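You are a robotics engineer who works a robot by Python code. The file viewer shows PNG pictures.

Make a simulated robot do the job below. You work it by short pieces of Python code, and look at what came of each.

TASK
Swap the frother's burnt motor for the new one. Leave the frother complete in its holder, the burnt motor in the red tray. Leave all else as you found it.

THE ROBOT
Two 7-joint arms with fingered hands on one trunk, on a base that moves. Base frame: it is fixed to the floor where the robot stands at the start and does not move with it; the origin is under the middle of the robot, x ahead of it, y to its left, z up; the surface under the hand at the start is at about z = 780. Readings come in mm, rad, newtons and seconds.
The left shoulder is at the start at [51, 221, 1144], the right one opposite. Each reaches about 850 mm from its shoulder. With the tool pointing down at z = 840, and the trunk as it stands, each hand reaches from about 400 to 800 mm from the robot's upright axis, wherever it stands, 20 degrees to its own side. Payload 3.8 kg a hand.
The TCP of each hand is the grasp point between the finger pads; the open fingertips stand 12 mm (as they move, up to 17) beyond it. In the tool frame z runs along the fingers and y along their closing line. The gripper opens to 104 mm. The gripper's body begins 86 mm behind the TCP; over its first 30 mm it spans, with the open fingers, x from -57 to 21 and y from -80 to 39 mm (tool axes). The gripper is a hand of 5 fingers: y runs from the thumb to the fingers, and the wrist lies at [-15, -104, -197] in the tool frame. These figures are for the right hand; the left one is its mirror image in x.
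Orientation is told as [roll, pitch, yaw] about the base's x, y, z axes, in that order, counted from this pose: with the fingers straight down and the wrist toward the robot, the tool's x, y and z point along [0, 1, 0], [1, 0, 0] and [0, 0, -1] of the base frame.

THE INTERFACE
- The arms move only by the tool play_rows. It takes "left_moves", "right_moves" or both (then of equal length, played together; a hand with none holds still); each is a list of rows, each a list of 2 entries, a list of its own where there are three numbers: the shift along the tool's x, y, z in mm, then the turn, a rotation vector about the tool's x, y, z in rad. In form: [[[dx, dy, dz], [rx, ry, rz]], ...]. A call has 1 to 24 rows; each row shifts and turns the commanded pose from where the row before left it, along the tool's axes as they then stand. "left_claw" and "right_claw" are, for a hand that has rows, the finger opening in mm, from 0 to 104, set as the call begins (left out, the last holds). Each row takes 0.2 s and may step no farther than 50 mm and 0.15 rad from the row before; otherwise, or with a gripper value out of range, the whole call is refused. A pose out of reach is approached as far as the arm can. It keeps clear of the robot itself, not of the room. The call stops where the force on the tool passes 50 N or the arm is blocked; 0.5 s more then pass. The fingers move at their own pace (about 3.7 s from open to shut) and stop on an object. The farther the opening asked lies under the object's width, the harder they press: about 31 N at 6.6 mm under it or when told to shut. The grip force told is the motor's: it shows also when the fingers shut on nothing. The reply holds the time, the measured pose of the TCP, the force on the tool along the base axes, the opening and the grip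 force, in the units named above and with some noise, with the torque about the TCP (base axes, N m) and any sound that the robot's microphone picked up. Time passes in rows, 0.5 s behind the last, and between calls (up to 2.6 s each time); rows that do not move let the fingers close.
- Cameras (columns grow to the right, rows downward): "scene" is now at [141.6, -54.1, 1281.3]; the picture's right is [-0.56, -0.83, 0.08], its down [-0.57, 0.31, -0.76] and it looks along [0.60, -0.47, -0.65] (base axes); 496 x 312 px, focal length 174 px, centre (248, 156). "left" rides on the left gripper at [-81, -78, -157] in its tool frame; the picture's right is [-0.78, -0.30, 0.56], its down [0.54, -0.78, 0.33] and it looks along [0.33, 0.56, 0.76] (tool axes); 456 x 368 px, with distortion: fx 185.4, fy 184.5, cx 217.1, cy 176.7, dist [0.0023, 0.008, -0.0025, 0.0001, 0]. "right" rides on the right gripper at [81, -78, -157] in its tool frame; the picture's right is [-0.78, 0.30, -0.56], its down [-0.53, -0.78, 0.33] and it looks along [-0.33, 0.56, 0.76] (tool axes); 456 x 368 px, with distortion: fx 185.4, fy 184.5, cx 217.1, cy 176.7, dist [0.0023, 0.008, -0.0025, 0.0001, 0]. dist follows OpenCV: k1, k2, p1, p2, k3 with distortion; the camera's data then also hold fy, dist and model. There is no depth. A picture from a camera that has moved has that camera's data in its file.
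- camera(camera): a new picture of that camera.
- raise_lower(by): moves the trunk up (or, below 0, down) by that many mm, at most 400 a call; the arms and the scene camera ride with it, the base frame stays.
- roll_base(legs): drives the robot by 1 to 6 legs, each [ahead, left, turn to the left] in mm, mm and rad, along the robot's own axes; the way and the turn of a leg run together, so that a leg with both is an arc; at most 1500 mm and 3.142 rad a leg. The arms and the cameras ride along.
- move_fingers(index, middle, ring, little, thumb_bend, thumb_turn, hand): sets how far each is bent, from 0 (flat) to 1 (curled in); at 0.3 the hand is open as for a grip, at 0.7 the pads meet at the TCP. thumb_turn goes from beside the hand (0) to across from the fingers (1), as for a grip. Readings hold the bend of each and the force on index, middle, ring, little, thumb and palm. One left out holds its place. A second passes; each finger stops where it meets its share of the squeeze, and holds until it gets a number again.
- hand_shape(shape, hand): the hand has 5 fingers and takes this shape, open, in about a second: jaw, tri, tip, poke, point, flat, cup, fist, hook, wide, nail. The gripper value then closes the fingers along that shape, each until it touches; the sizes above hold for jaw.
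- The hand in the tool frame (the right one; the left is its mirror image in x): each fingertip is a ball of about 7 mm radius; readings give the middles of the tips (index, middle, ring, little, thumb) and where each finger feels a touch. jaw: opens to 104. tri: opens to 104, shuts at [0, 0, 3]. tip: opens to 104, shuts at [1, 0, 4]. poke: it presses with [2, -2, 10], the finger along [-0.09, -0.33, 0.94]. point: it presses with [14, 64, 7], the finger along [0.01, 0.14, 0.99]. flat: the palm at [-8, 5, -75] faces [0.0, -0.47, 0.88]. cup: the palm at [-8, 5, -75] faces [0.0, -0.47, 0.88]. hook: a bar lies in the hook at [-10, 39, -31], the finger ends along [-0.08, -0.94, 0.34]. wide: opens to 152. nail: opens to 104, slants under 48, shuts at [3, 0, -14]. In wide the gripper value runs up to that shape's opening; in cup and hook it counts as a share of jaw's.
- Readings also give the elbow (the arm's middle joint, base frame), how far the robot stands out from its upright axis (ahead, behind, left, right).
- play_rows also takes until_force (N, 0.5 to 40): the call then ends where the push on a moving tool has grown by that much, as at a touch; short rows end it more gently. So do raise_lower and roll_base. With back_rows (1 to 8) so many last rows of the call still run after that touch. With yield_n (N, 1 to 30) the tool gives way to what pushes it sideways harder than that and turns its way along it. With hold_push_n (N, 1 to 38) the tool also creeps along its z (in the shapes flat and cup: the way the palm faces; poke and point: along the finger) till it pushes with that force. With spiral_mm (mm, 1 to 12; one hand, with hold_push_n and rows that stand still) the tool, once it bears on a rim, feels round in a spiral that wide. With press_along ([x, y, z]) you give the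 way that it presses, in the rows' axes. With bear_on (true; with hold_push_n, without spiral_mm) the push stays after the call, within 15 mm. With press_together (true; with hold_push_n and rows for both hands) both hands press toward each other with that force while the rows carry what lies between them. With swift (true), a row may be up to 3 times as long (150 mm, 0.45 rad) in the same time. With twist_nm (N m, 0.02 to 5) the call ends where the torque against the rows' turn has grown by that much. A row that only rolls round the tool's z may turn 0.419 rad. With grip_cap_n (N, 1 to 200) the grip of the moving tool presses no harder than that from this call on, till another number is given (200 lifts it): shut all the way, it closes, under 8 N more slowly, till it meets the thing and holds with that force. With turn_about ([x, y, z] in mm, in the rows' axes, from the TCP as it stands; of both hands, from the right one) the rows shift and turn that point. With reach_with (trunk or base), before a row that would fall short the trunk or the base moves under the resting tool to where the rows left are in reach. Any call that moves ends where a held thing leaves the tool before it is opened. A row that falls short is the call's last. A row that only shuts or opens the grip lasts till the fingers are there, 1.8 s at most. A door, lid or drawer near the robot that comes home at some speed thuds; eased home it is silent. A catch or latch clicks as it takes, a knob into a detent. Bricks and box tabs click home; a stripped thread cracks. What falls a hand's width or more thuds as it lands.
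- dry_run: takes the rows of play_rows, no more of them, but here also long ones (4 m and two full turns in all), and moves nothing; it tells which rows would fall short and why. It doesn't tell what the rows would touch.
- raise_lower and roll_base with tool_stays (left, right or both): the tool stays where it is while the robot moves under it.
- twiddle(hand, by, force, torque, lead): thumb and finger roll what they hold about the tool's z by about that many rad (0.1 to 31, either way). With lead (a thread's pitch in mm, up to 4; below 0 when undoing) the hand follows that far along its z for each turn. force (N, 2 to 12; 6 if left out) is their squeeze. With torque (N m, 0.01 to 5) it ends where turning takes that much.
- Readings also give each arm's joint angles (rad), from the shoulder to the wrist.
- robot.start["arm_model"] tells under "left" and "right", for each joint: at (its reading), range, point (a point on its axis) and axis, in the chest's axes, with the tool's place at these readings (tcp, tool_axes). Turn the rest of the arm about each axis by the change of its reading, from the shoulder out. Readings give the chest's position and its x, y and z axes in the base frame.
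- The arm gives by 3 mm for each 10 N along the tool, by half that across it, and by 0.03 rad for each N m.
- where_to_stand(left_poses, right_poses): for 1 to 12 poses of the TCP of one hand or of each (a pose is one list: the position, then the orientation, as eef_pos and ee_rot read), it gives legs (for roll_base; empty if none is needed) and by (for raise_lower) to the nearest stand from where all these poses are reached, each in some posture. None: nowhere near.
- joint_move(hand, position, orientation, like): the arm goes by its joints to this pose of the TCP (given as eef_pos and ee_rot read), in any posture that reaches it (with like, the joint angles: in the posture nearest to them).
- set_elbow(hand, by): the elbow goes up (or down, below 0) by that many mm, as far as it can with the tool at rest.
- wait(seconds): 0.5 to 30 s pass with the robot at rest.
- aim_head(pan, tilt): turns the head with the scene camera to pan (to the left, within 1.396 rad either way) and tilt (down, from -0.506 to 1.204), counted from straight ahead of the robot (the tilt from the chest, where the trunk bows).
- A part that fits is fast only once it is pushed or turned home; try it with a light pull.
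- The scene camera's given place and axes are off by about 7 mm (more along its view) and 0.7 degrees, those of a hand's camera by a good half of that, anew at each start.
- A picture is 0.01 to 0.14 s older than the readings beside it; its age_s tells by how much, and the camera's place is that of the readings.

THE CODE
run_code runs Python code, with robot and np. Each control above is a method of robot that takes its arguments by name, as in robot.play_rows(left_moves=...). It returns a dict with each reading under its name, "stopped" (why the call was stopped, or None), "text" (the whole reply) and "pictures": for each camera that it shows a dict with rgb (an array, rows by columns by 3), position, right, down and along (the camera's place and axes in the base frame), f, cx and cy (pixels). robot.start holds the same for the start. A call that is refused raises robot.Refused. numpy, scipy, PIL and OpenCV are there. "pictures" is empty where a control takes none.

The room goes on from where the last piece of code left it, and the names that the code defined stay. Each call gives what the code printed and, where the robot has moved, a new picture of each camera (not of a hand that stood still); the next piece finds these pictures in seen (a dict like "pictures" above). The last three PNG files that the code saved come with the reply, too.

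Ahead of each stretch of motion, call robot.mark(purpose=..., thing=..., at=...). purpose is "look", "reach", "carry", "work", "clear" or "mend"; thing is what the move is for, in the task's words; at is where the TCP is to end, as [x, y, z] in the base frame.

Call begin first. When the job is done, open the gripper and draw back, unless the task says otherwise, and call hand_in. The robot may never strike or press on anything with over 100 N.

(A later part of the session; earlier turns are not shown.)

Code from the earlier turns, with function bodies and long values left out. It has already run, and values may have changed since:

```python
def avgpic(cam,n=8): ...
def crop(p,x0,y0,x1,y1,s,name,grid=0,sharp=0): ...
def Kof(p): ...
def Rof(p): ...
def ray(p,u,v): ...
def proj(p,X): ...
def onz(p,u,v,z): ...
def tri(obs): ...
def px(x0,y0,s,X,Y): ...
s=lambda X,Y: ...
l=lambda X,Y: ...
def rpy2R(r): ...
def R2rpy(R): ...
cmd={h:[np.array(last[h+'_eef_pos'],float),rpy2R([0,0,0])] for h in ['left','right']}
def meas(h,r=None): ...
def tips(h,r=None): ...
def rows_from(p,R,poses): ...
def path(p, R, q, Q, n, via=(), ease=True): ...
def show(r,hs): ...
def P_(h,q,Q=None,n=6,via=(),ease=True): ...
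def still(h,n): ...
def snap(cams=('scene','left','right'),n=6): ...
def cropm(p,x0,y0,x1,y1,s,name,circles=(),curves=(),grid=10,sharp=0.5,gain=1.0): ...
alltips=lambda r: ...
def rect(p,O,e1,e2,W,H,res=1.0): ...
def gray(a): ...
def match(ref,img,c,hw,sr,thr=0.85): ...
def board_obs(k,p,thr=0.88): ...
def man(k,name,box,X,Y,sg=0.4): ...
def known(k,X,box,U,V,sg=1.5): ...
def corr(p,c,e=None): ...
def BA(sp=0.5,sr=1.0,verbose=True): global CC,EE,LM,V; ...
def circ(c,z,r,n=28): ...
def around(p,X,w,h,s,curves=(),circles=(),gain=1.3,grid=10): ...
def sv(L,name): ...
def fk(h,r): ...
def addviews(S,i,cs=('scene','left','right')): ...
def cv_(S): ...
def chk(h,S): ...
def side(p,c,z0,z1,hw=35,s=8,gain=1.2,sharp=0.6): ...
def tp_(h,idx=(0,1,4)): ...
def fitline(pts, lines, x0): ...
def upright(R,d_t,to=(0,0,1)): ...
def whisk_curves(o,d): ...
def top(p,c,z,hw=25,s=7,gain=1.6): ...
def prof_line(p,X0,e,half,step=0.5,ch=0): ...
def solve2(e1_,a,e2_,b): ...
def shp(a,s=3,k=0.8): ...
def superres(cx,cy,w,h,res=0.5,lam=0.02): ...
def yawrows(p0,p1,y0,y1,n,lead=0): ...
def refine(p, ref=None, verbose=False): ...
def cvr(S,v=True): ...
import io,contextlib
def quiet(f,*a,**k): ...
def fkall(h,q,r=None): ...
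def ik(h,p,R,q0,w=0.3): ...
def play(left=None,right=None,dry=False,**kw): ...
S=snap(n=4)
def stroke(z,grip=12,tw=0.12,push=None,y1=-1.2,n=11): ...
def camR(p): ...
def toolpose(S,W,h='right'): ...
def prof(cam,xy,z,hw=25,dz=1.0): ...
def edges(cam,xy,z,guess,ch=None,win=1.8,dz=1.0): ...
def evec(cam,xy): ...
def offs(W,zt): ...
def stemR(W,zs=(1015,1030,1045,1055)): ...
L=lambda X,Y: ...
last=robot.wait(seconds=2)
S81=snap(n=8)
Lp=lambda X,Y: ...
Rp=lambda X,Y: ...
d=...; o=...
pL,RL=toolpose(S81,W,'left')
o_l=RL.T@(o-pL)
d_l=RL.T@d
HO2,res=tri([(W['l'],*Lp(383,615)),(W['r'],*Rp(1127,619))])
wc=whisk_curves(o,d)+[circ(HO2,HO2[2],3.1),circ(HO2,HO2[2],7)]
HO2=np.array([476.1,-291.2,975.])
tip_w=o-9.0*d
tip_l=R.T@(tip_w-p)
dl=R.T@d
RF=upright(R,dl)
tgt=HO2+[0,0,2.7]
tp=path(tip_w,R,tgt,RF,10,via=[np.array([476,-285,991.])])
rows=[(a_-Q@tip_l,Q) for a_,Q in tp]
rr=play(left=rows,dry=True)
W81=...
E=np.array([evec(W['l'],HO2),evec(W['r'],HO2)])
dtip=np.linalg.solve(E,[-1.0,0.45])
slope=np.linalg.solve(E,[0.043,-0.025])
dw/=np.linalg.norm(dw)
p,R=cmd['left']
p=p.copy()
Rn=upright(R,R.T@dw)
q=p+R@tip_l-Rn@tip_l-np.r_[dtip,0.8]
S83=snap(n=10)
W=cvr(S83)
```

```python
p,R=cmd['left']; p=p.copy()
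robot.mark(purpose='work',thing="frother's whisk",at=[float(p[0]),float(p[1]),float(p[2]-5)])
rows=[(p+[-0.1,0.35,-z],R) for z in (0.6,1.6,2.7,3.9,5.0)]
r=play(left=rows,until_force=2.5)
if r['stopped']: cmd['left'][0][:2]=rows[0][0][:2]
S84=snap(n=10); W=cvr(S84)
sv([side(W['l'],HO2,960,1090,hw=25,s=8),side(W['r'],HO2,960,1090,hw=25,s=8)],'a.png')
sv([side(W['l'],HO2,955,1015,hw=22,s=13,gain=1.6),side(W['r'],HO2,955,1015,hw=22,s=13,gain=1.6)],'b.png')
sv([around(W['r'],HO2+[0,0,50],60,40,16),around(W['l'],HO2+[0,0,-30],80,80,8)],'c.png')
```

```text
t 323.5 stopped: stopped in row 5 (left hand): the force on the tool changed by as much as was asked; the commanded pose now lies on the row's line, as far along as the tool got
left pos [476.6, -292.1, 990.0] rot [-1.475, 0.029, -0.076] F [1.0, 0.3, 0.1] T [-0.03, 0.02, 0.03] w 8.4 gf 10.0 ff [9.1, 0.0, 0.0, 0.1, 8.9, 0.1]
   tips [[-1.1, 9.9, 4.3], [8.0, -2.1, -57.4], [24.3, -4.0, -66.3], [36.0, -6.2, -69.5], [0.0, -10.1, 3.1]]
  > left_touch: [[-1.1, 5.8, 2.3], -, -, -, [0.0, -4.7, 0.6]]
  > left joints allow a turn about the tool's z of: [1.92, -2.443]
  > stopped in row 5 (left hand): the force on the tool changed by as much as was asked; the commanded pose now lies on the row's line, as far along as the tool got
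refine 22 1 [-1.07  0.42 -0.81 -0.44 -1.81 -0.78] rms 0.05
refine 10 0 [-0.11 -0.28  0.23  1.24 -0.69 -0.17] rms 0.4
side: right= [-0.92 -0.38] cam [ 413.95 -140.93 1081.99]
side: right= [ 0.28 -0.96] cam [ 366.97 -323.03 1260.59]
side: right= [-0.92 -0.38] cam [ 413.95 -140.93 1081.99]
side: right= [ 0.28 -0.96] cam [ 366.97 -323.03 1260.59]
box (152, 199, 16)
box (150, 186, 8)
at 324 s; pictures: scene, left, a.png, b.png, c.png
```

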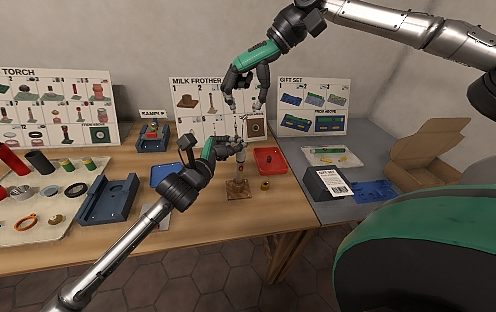

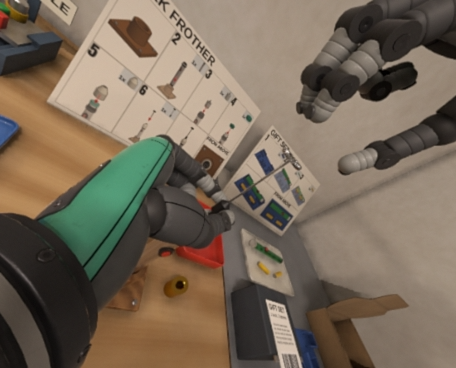

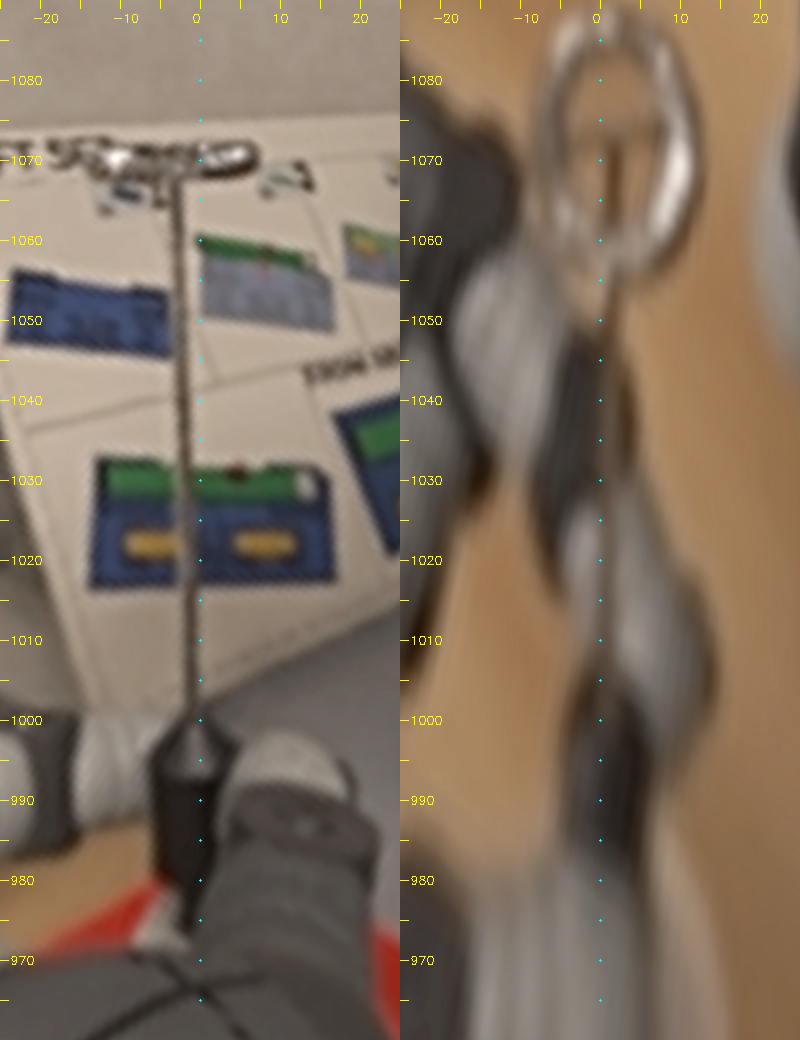

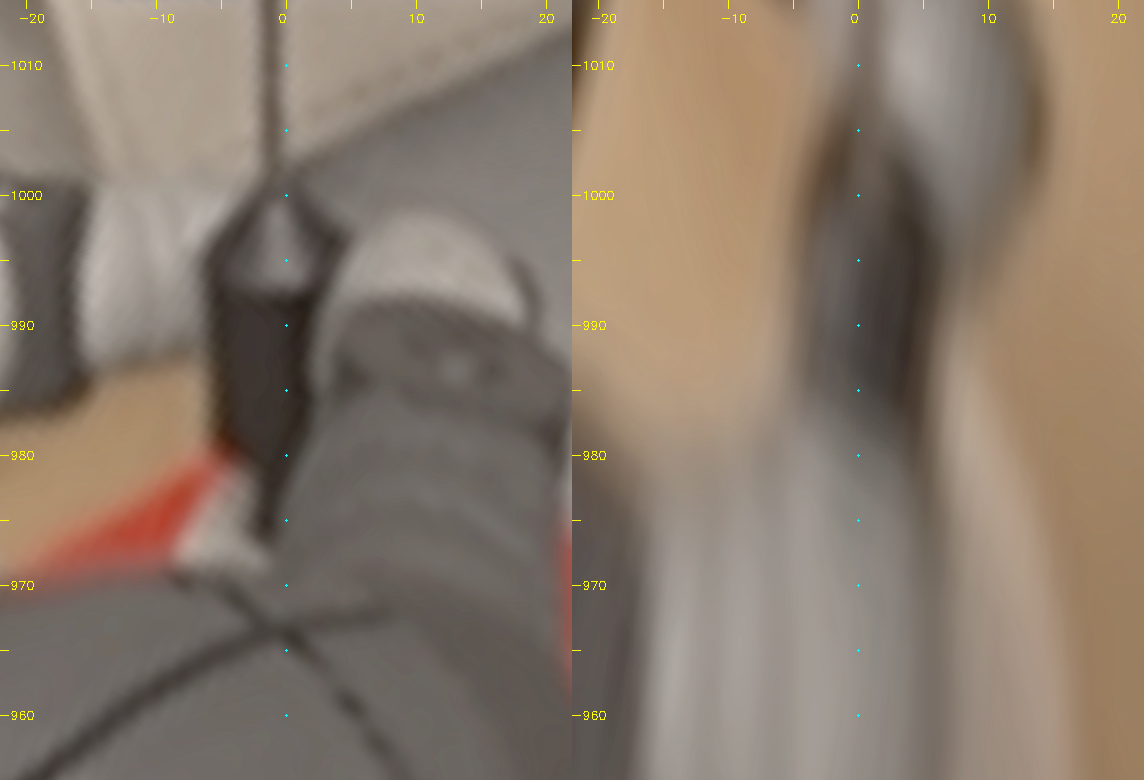

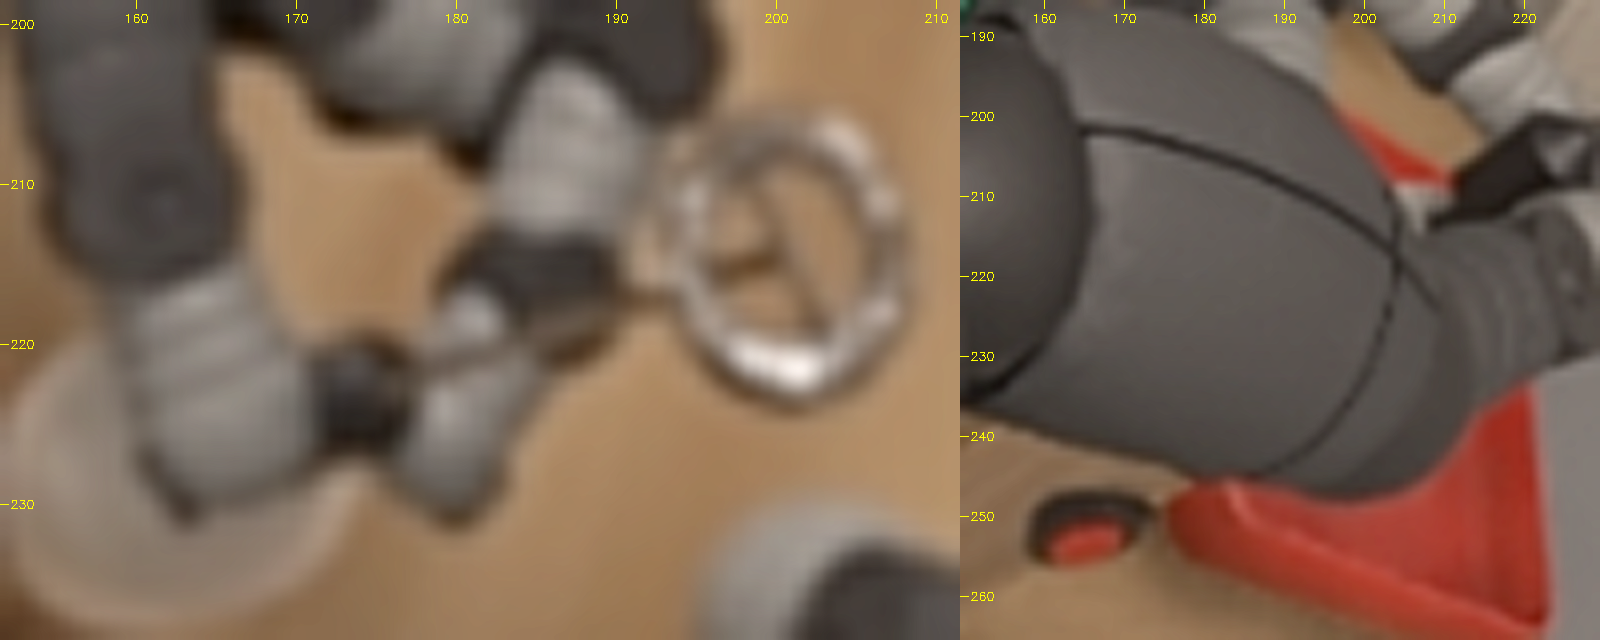

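```python
pT,RT=toolpose(S84,W)
eL=evec(W['l'],HO2)
uvl=proj(W['l'],np.r_[HO2[:2]+eL*(-3.1),1070.1])
RC_,res=tri([(W['l'],*uvl),(W['r'],*px(152,199,16,785,258))]); print('ring',RC_,res,'in R tool',RT.T@(RC_-pT),'tool',pT)
cmd['right'][0]=pT.copy()
p,R=cmd['right']; p=p.copy()
q=RC_-RT@np.array([0,1.0,14.5]); print(q)
robot.mark(purpose='reach',thing="frother's whisk",at=[float(x) for x in q])
r=play(right=P_('right',q,n=8),right_claw=9,grip_cap_n=25)
S85=snap(('left','right'),n=10); W=cvr(S85)
pT,RT=toolpose(S85,W); print(RT.T@(RC_-pT))
Tt=pT+np.array(last['right_fingertips'])@RT.T; cs=[(Tt[i],7) for i in (0,1,4)]
rc=[circ(RC_,RC_[2],11)]
sv([around(W['l'],RC_+[0,0,5],60,60,11,curves=rc,circles=cs),around(W['r'],RC_+[0,0,5],60,60,11,curves=rc,circles=cs)],'a.png')
sv([side(W['l'],HO2,960,1110,hw=35,s=7)],'b.png')
```

```text
ring [ 479.27 -292.35 1069.54] [array([0. , 0.9]), array([ 0.6, -0.3])] in R tool [-3.04  2.27 33.87] tool [ 475.41 -293.09 1103.39]
[ 478.73 -293.34 1084.03]
t 325.3 stopped: None
right pos [480.5, -292.4, 1084.0] rot [0.001, -0.008, 1.049] F [0.5, 0.4, -1.3] T [0.01, -0.02, 0.01] w 9.2 gf 0.0 ff [0.0, 0.0, 0.1, 0.0, 0.1, 0.1]
   tips [[8.0, 11.1, 4.3], [-9.0, 12.2, 3.7], [-25.8, -7.5, -55.9], [-36.9, -8.1, -61.6], [0.2, -12.9, 2.3]]
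  > left_touch: [[-1.6, 6.2, 2.6], -, -, -, [-0.3, -4.5, 1.3]]
  > right joints allow a turn about the tool's z of: [3.142, -1.745]
refine 22 1 [-1.13  0.4  -0.87 -0.49 -1.73 -0.66] rms 0.06
refine 9 0 [-0.06 -0.02  0.49  1.13 -0.85  0.08] rms 0.08
[ 0.63  0.19 15.47]
box (267, 125, 11)
box (178, 180, 11)
side: right= [-0.92 -0.38] cam [ 413.85 -140.94 1082.09]
at 325 s; pictures: scene, right, a.png, b.png
```

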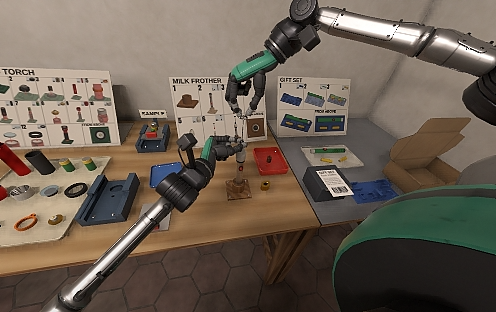

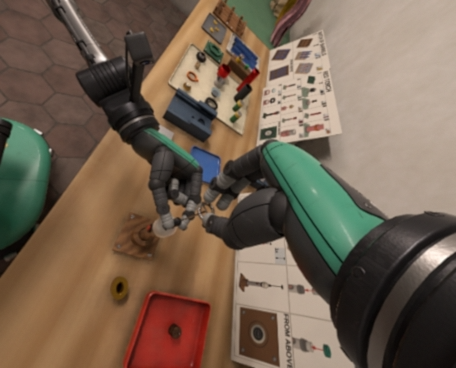

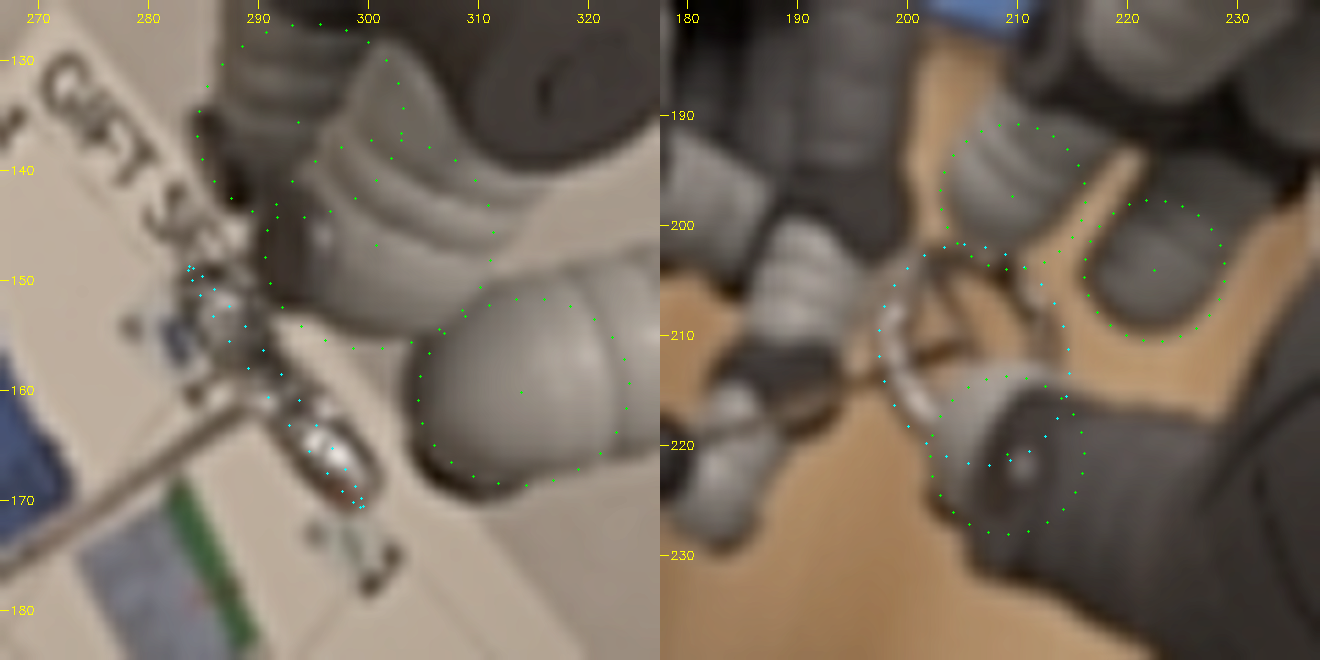

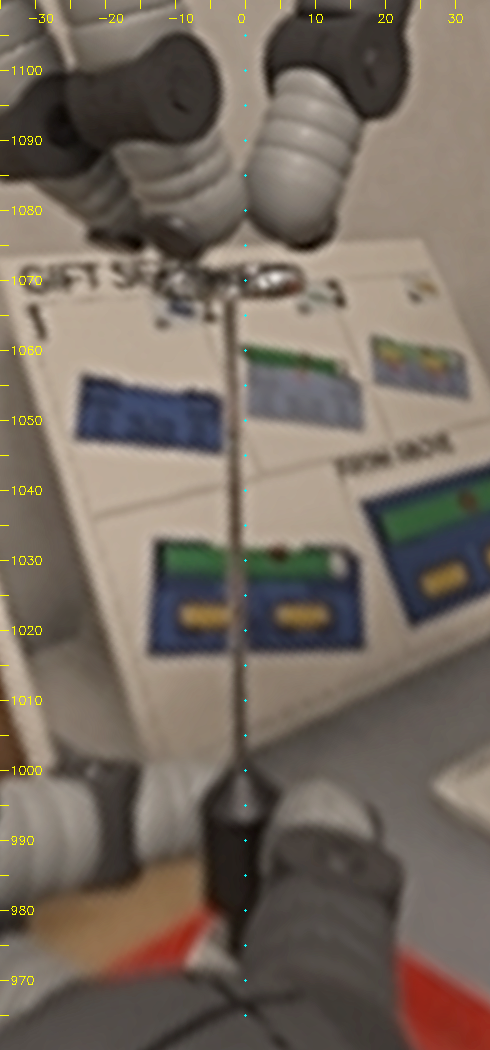

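```python
cmd['right'][0]=pT.copy()
p,R=cmd['right']; p=p.copy()
robot.mark(purpose='work',thing="frother's whisk",at=[476,-292.5,1072])
rows=[(p+[-1.2,0.2,-1.5],R),(p+[-1.7,0.3,-3],R),(p+[-1.9,0.3,-4.3],R),(p+[-2.2,0.4,-5.5],R),(p+[-2.6,0.5,-6.7],R),(p+[-3.0,0.6,-7.8],R)]
pl,Rl=cmd['left']; pl=pl.copy()
rl=[(pl+[0,0,-z],Rl) for z in (0,0,0.2,0.5,0.8,1.0)]
r=play(right=rows,left=rl)
S86=snap(('left','right'),n=10); W=cvr(S86)
pT,RT=toolpose(S86,W); print(pT)
sv([side(W['l'],HO2,960,1110,hw=30,s=7),side(W['r'],HO2,930,1080,hw=30,s=7)],'a.png')
sv([side(W['l'],HO2,955,1015,hw=22,s=13,gain=1.6),side(W['l'],HO2,1040,1100,hw=28,s=13,gain=1.4)],'b.png')
```

```text
t 327.0 stopped: None
left pos [474.9, -291.3, 987.5] rot [-1.475, 0.029, -0.076] F [0.3, -1.1, 0.5] T [0.03, 0.03, 0.01] w 10.0 gf 9.9 ff [9.6, 0.1, 0.1, 0.0, 8.8, 0.1]
   tips [[-1.7, 10.0, 3.3], [8.0, -2.1, -57.4], [24.3, -4.0, -66.3], [36.0, -6.2, -69.5], [0.2, -11.2, 2.5]]
right pos [476.7, -292.0, 1080.7] rot [0.0, -0.013, 1.047] F [0.4, 1.8, 5.8] T [0.1, 0.01, 0.01] w 9.6 gf 0.0 ff [5.7, 0.0, 0.0, 0.0, 0.2, 0.0]
   tips [[8.0, 11.1, 4.3], [-9.0, 12.2, 3.7], [-25.8, -7.5, -55.9], [-36.9, -8.1, -61.6], [0.1, -13.4, 3.2]]
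  > left_touch: [[-2.4, 5.7, 2.1], -, -, -, [-0.5, -5.2, 1.5]]
  > right_touch: [[8.6, 11.0, 9.7], -, -, -, -]
  > left joints allow a turn about the tool's z of: [1.92, -2.443]
  > right joints allow a turn about the tool's z of: [3.316, -1.745]
refine 22 1 [-0.86 -0.51  0.37  0.58  0.2  -0.62] rms 0.07
refine 9 0 [-0.09 -0.11  0.21  1.52  0.32  0.48] rms 0.09
[ 476.35 -291.74 1080.54]
side: right= [-0.92 -0.39] cam [ 412.51 -141.05 1080.54]
side: right= [ 0.27 -0.96] cam [ 367.18 -322.1  1237.16]
side: right= [-0.92 -0.39] cam [ 412.51 -141.05 1080.54]
side: right= [-0.92 -0.39] cam [ 412.51 -141.05 1080.54]
at 327 s; pictures: scene, right, a.png, b.png
```

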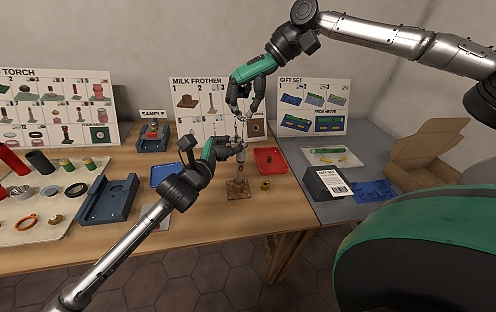

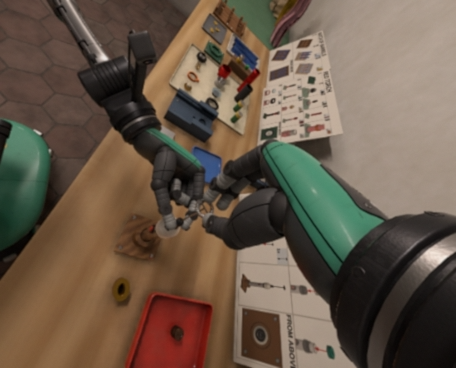

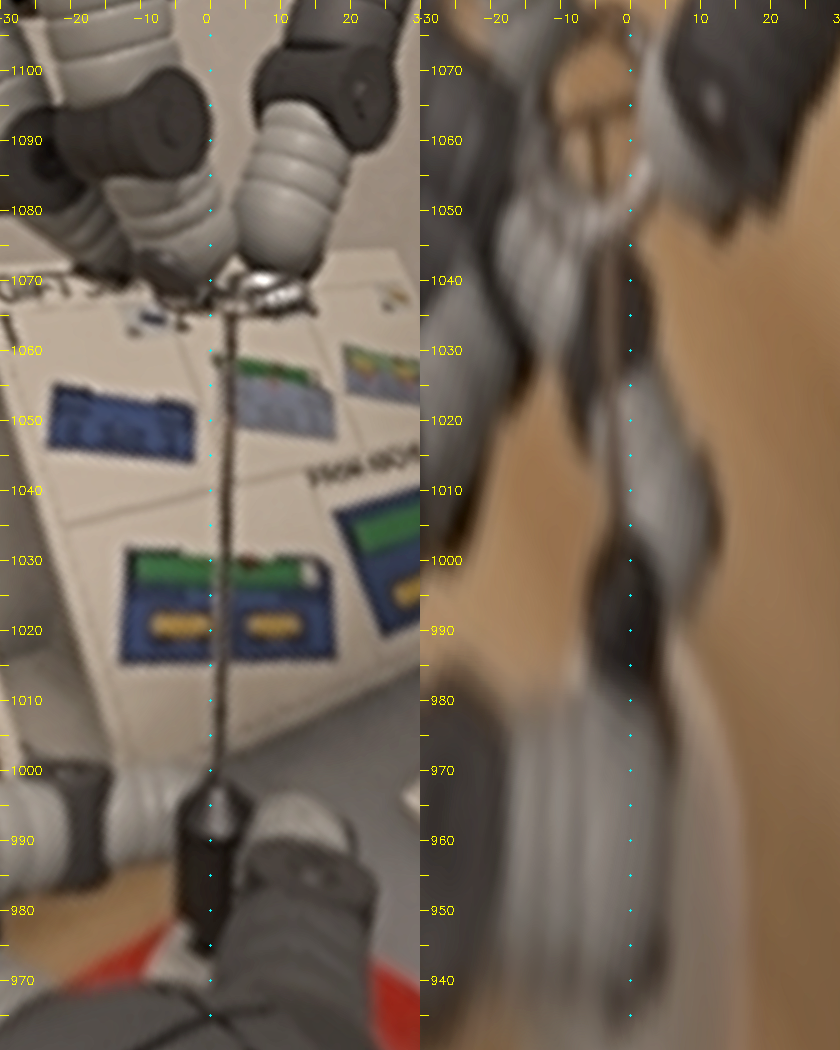

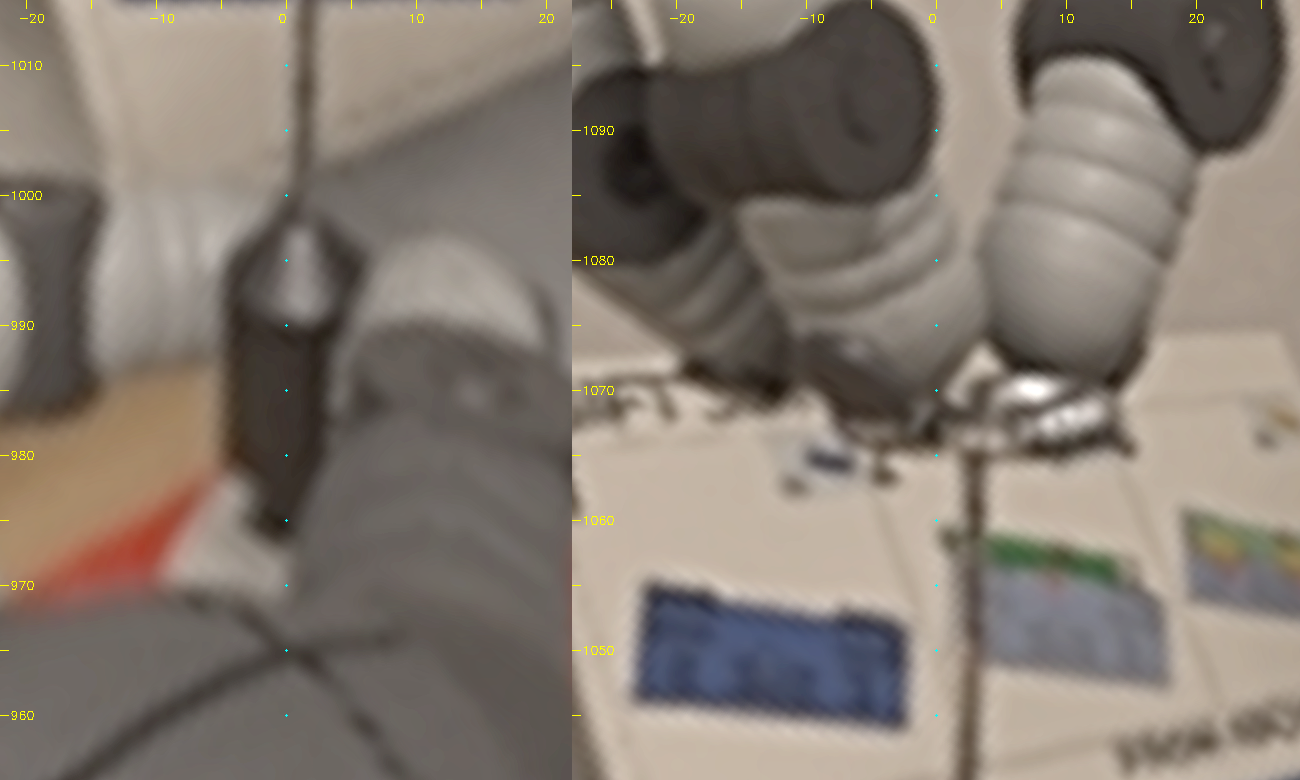

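```python
p,R=cmd['right']; p=p.copy()
sh=np.array([4.2,-3.6,0])
rows=[(p+sh*u+[0,0,-1.5*u],R) for u in (0.2,0.5,0.8,1.0)]
pl,Rl=cmd['left']; pl=pl.copy()
rl=[(pl+np.array([0.6,-0.3,-0.6])*u,Rl) for u in (0.2,0.5,0.8,1.0)]
r=play(right=rows,left=rl)
def look():
    global S,W,pT,RT
    S=snap(('left','right'),n=10); W=cvr(S,False)
    pT,RT=toolpose(S,W); print(pT)
    with contextlib.redirect_stdout(io.StringIO()):
        sv([side(W['l'],HO2,955,1095,hw=30,s=7),side(W['r'],HO2,940,1080,hw=30,s=7),side(W['l'],HO2,950,1020,hw=20,s=14,gain=1.6)],'a.png')
    return S
S87=look()
```

```text
t 328.3 stopped: None
left pos [475.9, -291.7, 988.0] rot [-1.475, 0.029, -0.076] F [-0.3, 0.2, 0.3] T [0.01, 0.0, 0.02] w 8.4 gf 9.7 ff [8.9, 0.0, 0.0, 0.0, 8.3, 0.0]
   tips [[-1.3, 10.4, 4.2], [8.0, -2.1, -57.4], [24.3, -4.0, -66.3], [36.0, -6.2, -69.5], [0.2, -11.2, 2.5]]
right pos [479.9, -296.2, 1077.7] rot [0.001, -0.014, 1.049] F [-1.2, 0.9, 7.0] T [0.07, 0.0, -0.04] w 8.8 gf 4.2 ff [7.1, 1.3, 0.0, 0.1, 3.9, 0.0]
   tips [[7.7, 11.0, 2.8], [-9.0, 8.5, 2.8], [-24.7, -6.4, -58.5], [-35.8, -7.5, -64.8], [0.1, -8.0, 3.4]]
  > left_touch: [[-1.3, 5.9, 1.8], -, -, -, [-0.6, -6.1, 1.2]]
  > right_touch: [[8.2, 10.7, 10.2], [-5.0, 5.1, 9.8], -, -, [1.8, -10.1, 10.9]]
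  > left joints allow a turn about the tool's z of: [1.92, -2.443]
  > right joints allow a turn about the tool's z of: [3.316, -1.745]
[ 480.47 -295.09 1078.68]
at 328 s; pictures: scene, right, a.png
```

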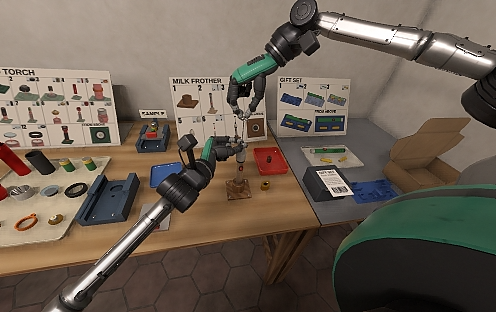

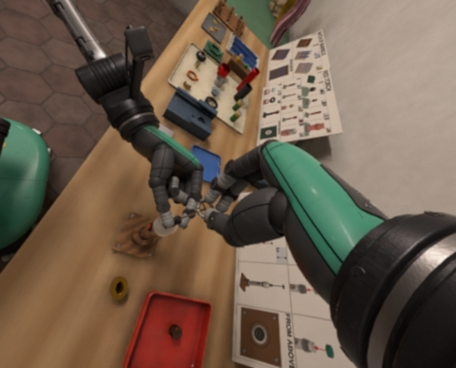

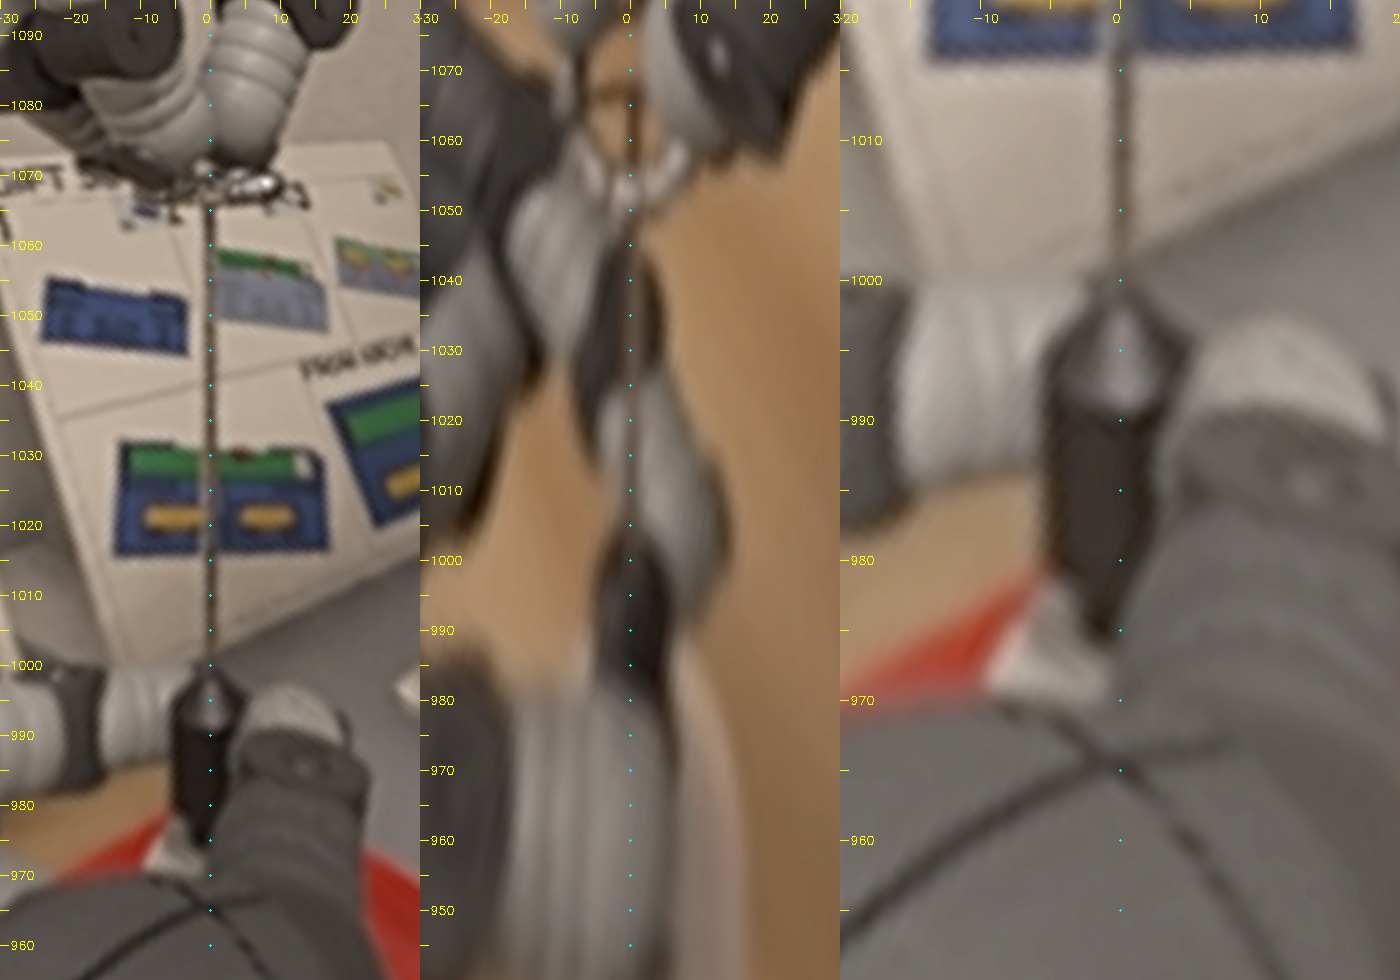

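```python
p,R=cmd['right']; p=p.copy()
rows=[(p+[0,0,-1.0*i],R) for i in range(1,7)]
pl,Rl=cmd['left']; pl=pl.copy()
rl=[(pl+[0,0,-0.35*i],Rl) for i in range(1,7)]
r=play(right=rows,left=rl,until_force=12)
S88=look()
```

```text
t 330.7 stopped: None
left pos [477.1, -292.0, 985.7] rot [-1.475, 0.029, -0.076] F [0.5, -1.4, -0.9] T [0.02, 0.01, 0.03] w 8.4 gf 9.9 ff [8.6, 0.0, 0.0, 0.1, 8.1, 0.1]
   tips [[-1.3, 10.4, 4.2], [8.0, -2.1, -57.4], [24.3, -4.0, -66.3], [36.0, -6.2, -69.5], [0.2, -11.2, 2.5]]
right pos [482.8, -294.6, 1075.8] rot [0.0, -0.019, 1.045] F [0.7, 1.8, 12.3] T [0.13, -0.01, 0.02] w 8.9 gf 4.8 ff [11.5, 1.3, 0.1, 0.0, 6.4, 0.0]
   tips [[7.7, 11.0, 2.8], [-8.9, 7.4, 1.4], [-24.9, -3.7, -64.5], [-36.8, -5.5, -69.6], [0.1, -8.0, 3.4]]
  > left_touch: [[-0.4, 6.2, 2.6], -, -, -, [0.4, -5.4, 0.5]]
  > right_touch: [[8.8, 9.4, 10.4], [-4.1, 5.7, 9.4], -, -, [2.4, -8.9, 10.4]]
  > left joints allow a turn about the tool's z of: [1.92, -2.443]
  > right joints allow a turn about the tool's z of: [3.316, -1.745]
[ 481.43 -294.7  1075.79]
at 331 s; pictures: scene, right, a.png
```

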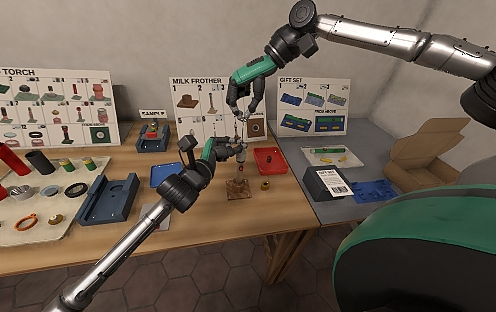

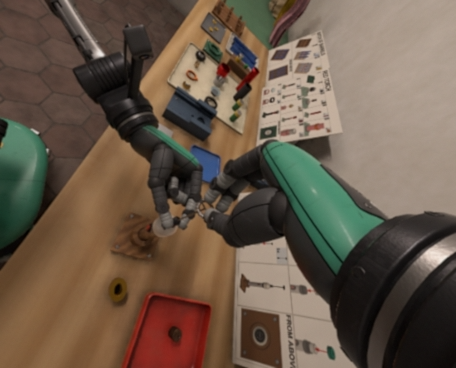

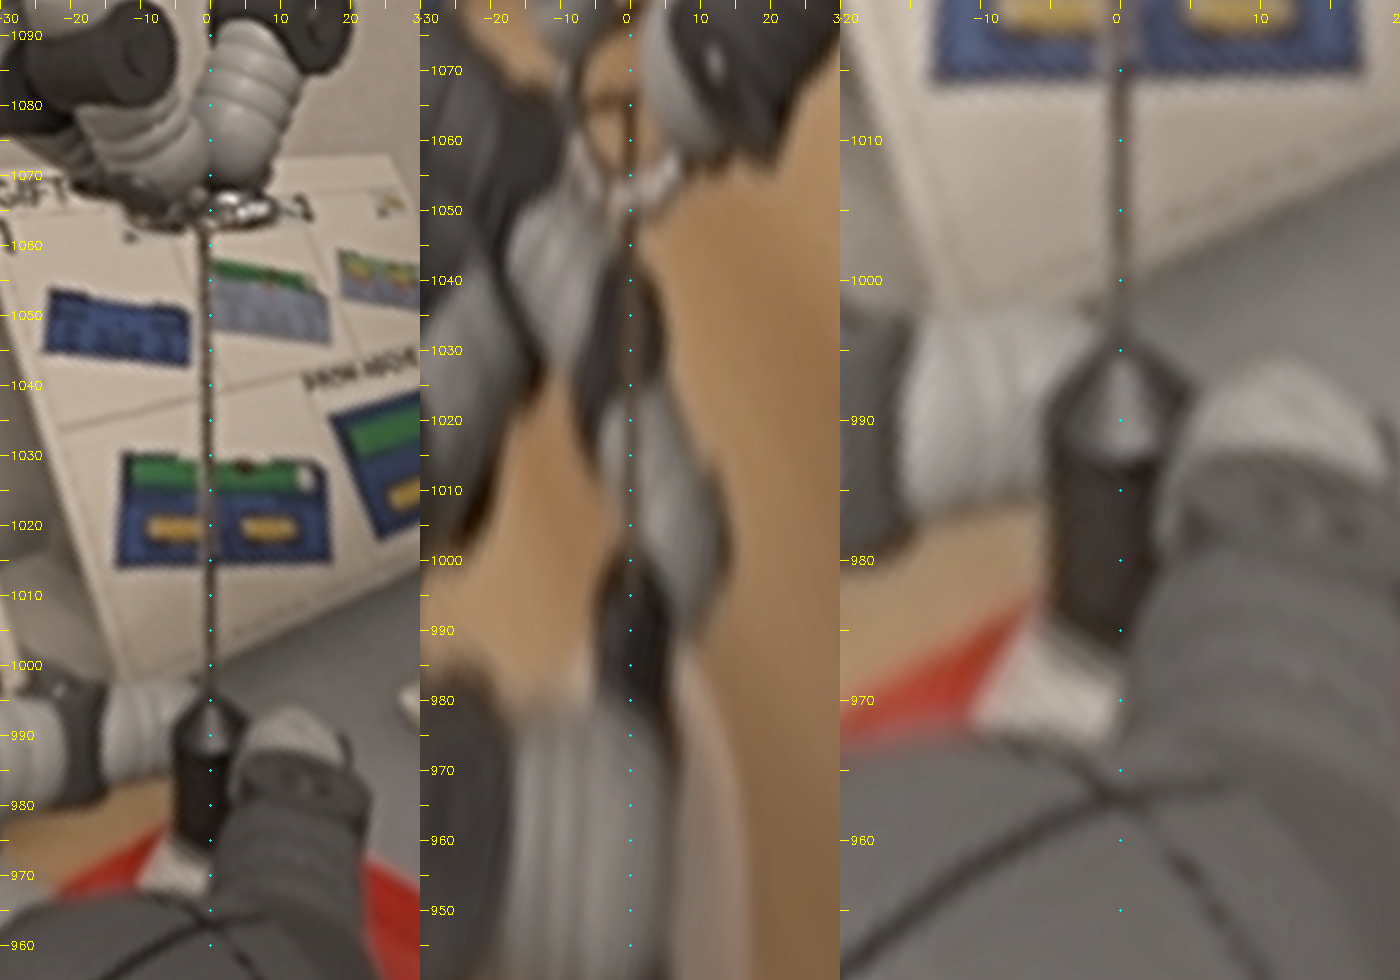

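```python
p,R=cmd['right']; p=p.copy()
rows=[(p+[-0.2*i,-0.05*i,-1.1*i],R) for i in range(1,7)]
pl,Rl=cmd['left']; pl=pl.copy()
rl=[(pl+[0,0,-0.5*i],Rl) for i in range(1,7)]
r=play(right=rows,left=rl,until_force=12)
S89=look()
```

```text
t 332.6 stopped: None
left pos [475.4, -292.1, 982.7] rot [-1.477, 0.029, -0.076] F [1.0, -1.4, -0.2] T [0.03, -0.01, 0.05] w 8.1 gf 9.8 ff [8.6, 0.0, 0.0, 0.1, 8.1, 0.1]
   tips [[-1.3, 10.4, 4.2], [8.0, -2.1, -57.4], [24.3, -4.0, -66.3], [36.0, -6.2, -69.5], [0.2, -11.2, 2.5]]
right pos [480.6, -293.8, 1073.1] rot [-0.004, -0.022, 1.047] F [0.3, 0.9, 19.0] T [0.2, 0.1, -0.01] w 9.5 gf 2.7 ff [15.5, 0.1, 0.1, 0.1, 6.0, 0.0]
   tips [[8.5, 7.8, 3.9], [-9.2, 10.4, 2.6], [-25.5, -5.5, -62.1], [-37.1, -7.3, -67.7], [-0.6, -9.3, 2.4]]
  > left_touch: [[-1.3, 5.5, 1.2], -, -, -, [0.2, -4.4, 0.8]]
  > right_touch: [[8.3, 8.5, 10.4], -, -, -, [1.2, -10.1, 9.9]]
  > left joints allow a turn about the tool's z of: [1.92, -2.443]
  > right joints allow a turn about the tool's z of: [3.316, -1.92]
  > heard: snap
[ 479.69 -293.16 1073.61]
at 333 s; pictures: scene, a.png
```

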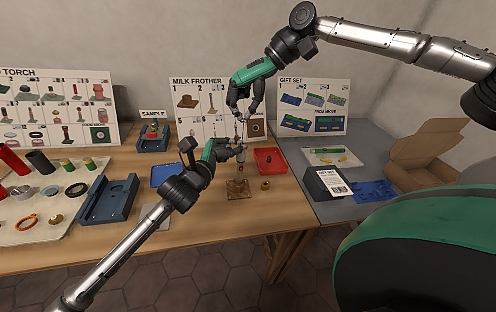

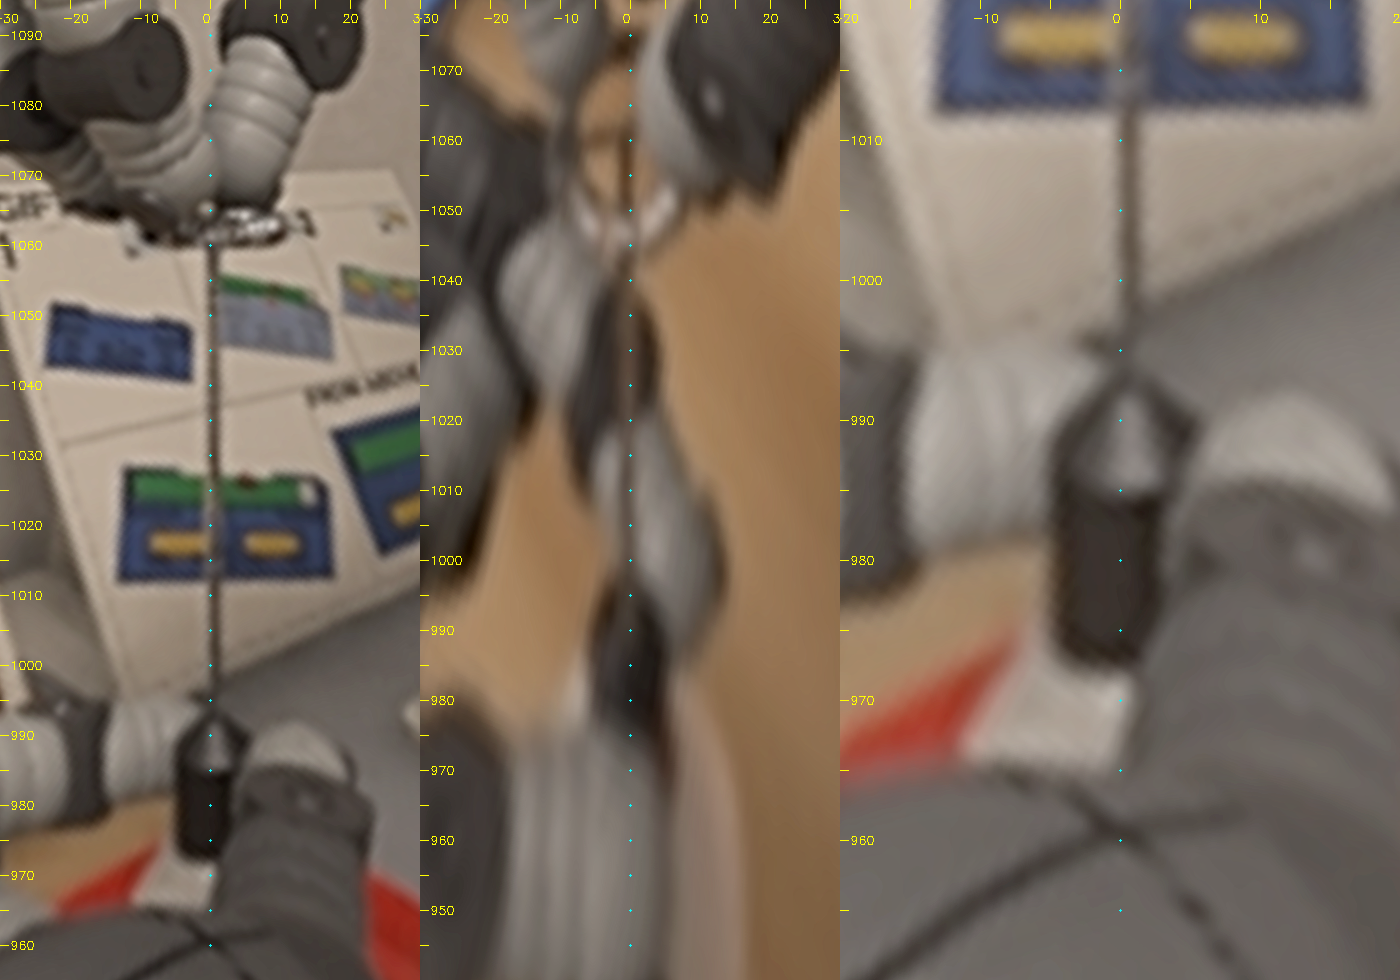

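```python
p,R=cmd['right']; p=p.copy()
qR=np.array([430,-440,1130.])
rows=[(p+[0,0,6],R),(p+[0,0,14],R)]+path(p+[0,0,14],R,qR,rpy2R([0,0,0.3]),10,via=[p+[0,0,75],p+[-5,-30,80]])
for a_,Q in rows: print(np.round(a_,1))
rr=play(right=rows,dry=True)
assert 'every row' in rr['text']
robot.mark(purpose='clear',thing="frother's whisk",at=[float(x) for x in qR])
quiet(play,right=rows[:3])
quiet(play,right=rows[3:],right_claw=70)
S90=snap(n=8); W90=cvr(S90)
pl,Rl=cmd['left']; pl=pl.copy()
robot.mark(purpose='work',thing="frother's whisk",at=[float(pl[0]),float(pl[1]),float(pl[2]+4)])
r=play(left=[(pl+[0,0,z],Rl) for z in (1,2.5,4,4,4)])
S91=snap(n=8); W=cvr(S91)
with contextlib.redirect_stdout(io.StringIO()):
    sv([side(W90['l'],HO2,950,1020,hw=15,s=12,gain=1.6),side(W['l'],HO2,950,1020,hw=15,s=12,gain=1.6),side(W90['r'],HO2,870,1080,hw=35,s=4),side(W['r'],HO2,870,1080,hw=35,s=4)],'a.png')
```

```text
[ 479.7 -296.3 1069.1]
[ 479.7 -296.3 1077.1]
[ 479.6 -296.5 1086.5]
[ 479.2 -298.8 1102.2]
[ 476.9 -307.8 1120.3]
[ 471.  -327.3 1131.9]
[ 463.1 -351.1 1135.6]
[ 454.6 -375.1 1135.7]
[ 446.4 -397.4 1134.3]
[ 439.1 -416.6 1132.5]
[ 433.4 -431.3 1131. ]
[ 430. -440. 1130.]
every row is in reach
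right fingertips at the last pose, as now bent (base frame): [[436.0, -429.0, 1126.0], [442.0, -445.0, 1125.0], [432.0, -466.0, 1190.0], [434.0, -478.0, 1196.0], [422.0, -442.0, 1126.0]]
t 333.9 stopped in row 3 (right hand): the held thing left the tool; the commanded pose is now the measured one R [480.9, -297.0, 1085.4] 1.01 F [-0.3, 0.0, 0.2] T [0.01, -0.02, -0.01] w 9.9 | L [476.1, -291.4, 984.5] [-0.2, -0.4, 0.3] []
t 337.0 None R [428.0, -438.5, 1128.0] 0.3 F [1.0, 0.6, 0.4] T [0.0, 0.01, 0.0] w 70.8 | L [475.8, -291.3, 984.1] [0.0, -0.1, -0.5] []
refine 24 1 [-0.31  0.88 -0.67 -1.88  0.54  0.65] rms 0.75
refine 16 0 [-0.03 -0.35  0.32  1.51 -0.86  0.57] rms 0.06
t 338.8 stopped: None
left pos [475.7, -291.2, 987.9] rot [-1.475, 0.029, -0.076] F [0.6, 0.6, -0.3] T [0.02, 0.01, -0.02] w 9.1 gf 10.4 ff [8.9, 0.0, 0.0, 0.0, 8.6, 0.0]
   tips [[-1.3, 10.4, 4.2], [8.0, -2.1, -57.4], [24.3, -4.0, -66.3], [36.0, -6.2, -69.5], [0.0, -10.9, 1.8]]
  > left_mean force: [0.37, 0.05, 0.03]
  > left_touch: [[-0.8, 5.6, 2.0], -, -, -, [-0.2, -5.4, 2.0]]
  > right_mean force: [-0.32, 0.15, 0.13]
  > left joints allow a turn about the tool's z of: [1.92, -2.443]
refine 23 1 [ 0.06  0.27 -1.44 -0.25 -1.95  0.41] rms 0.86
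refine 16 0 [-0.02 -0.34  0.34  1.46 -0.69  0.78] rms 0.06
at 339 s; pictures: scene, right, left, a.png
```

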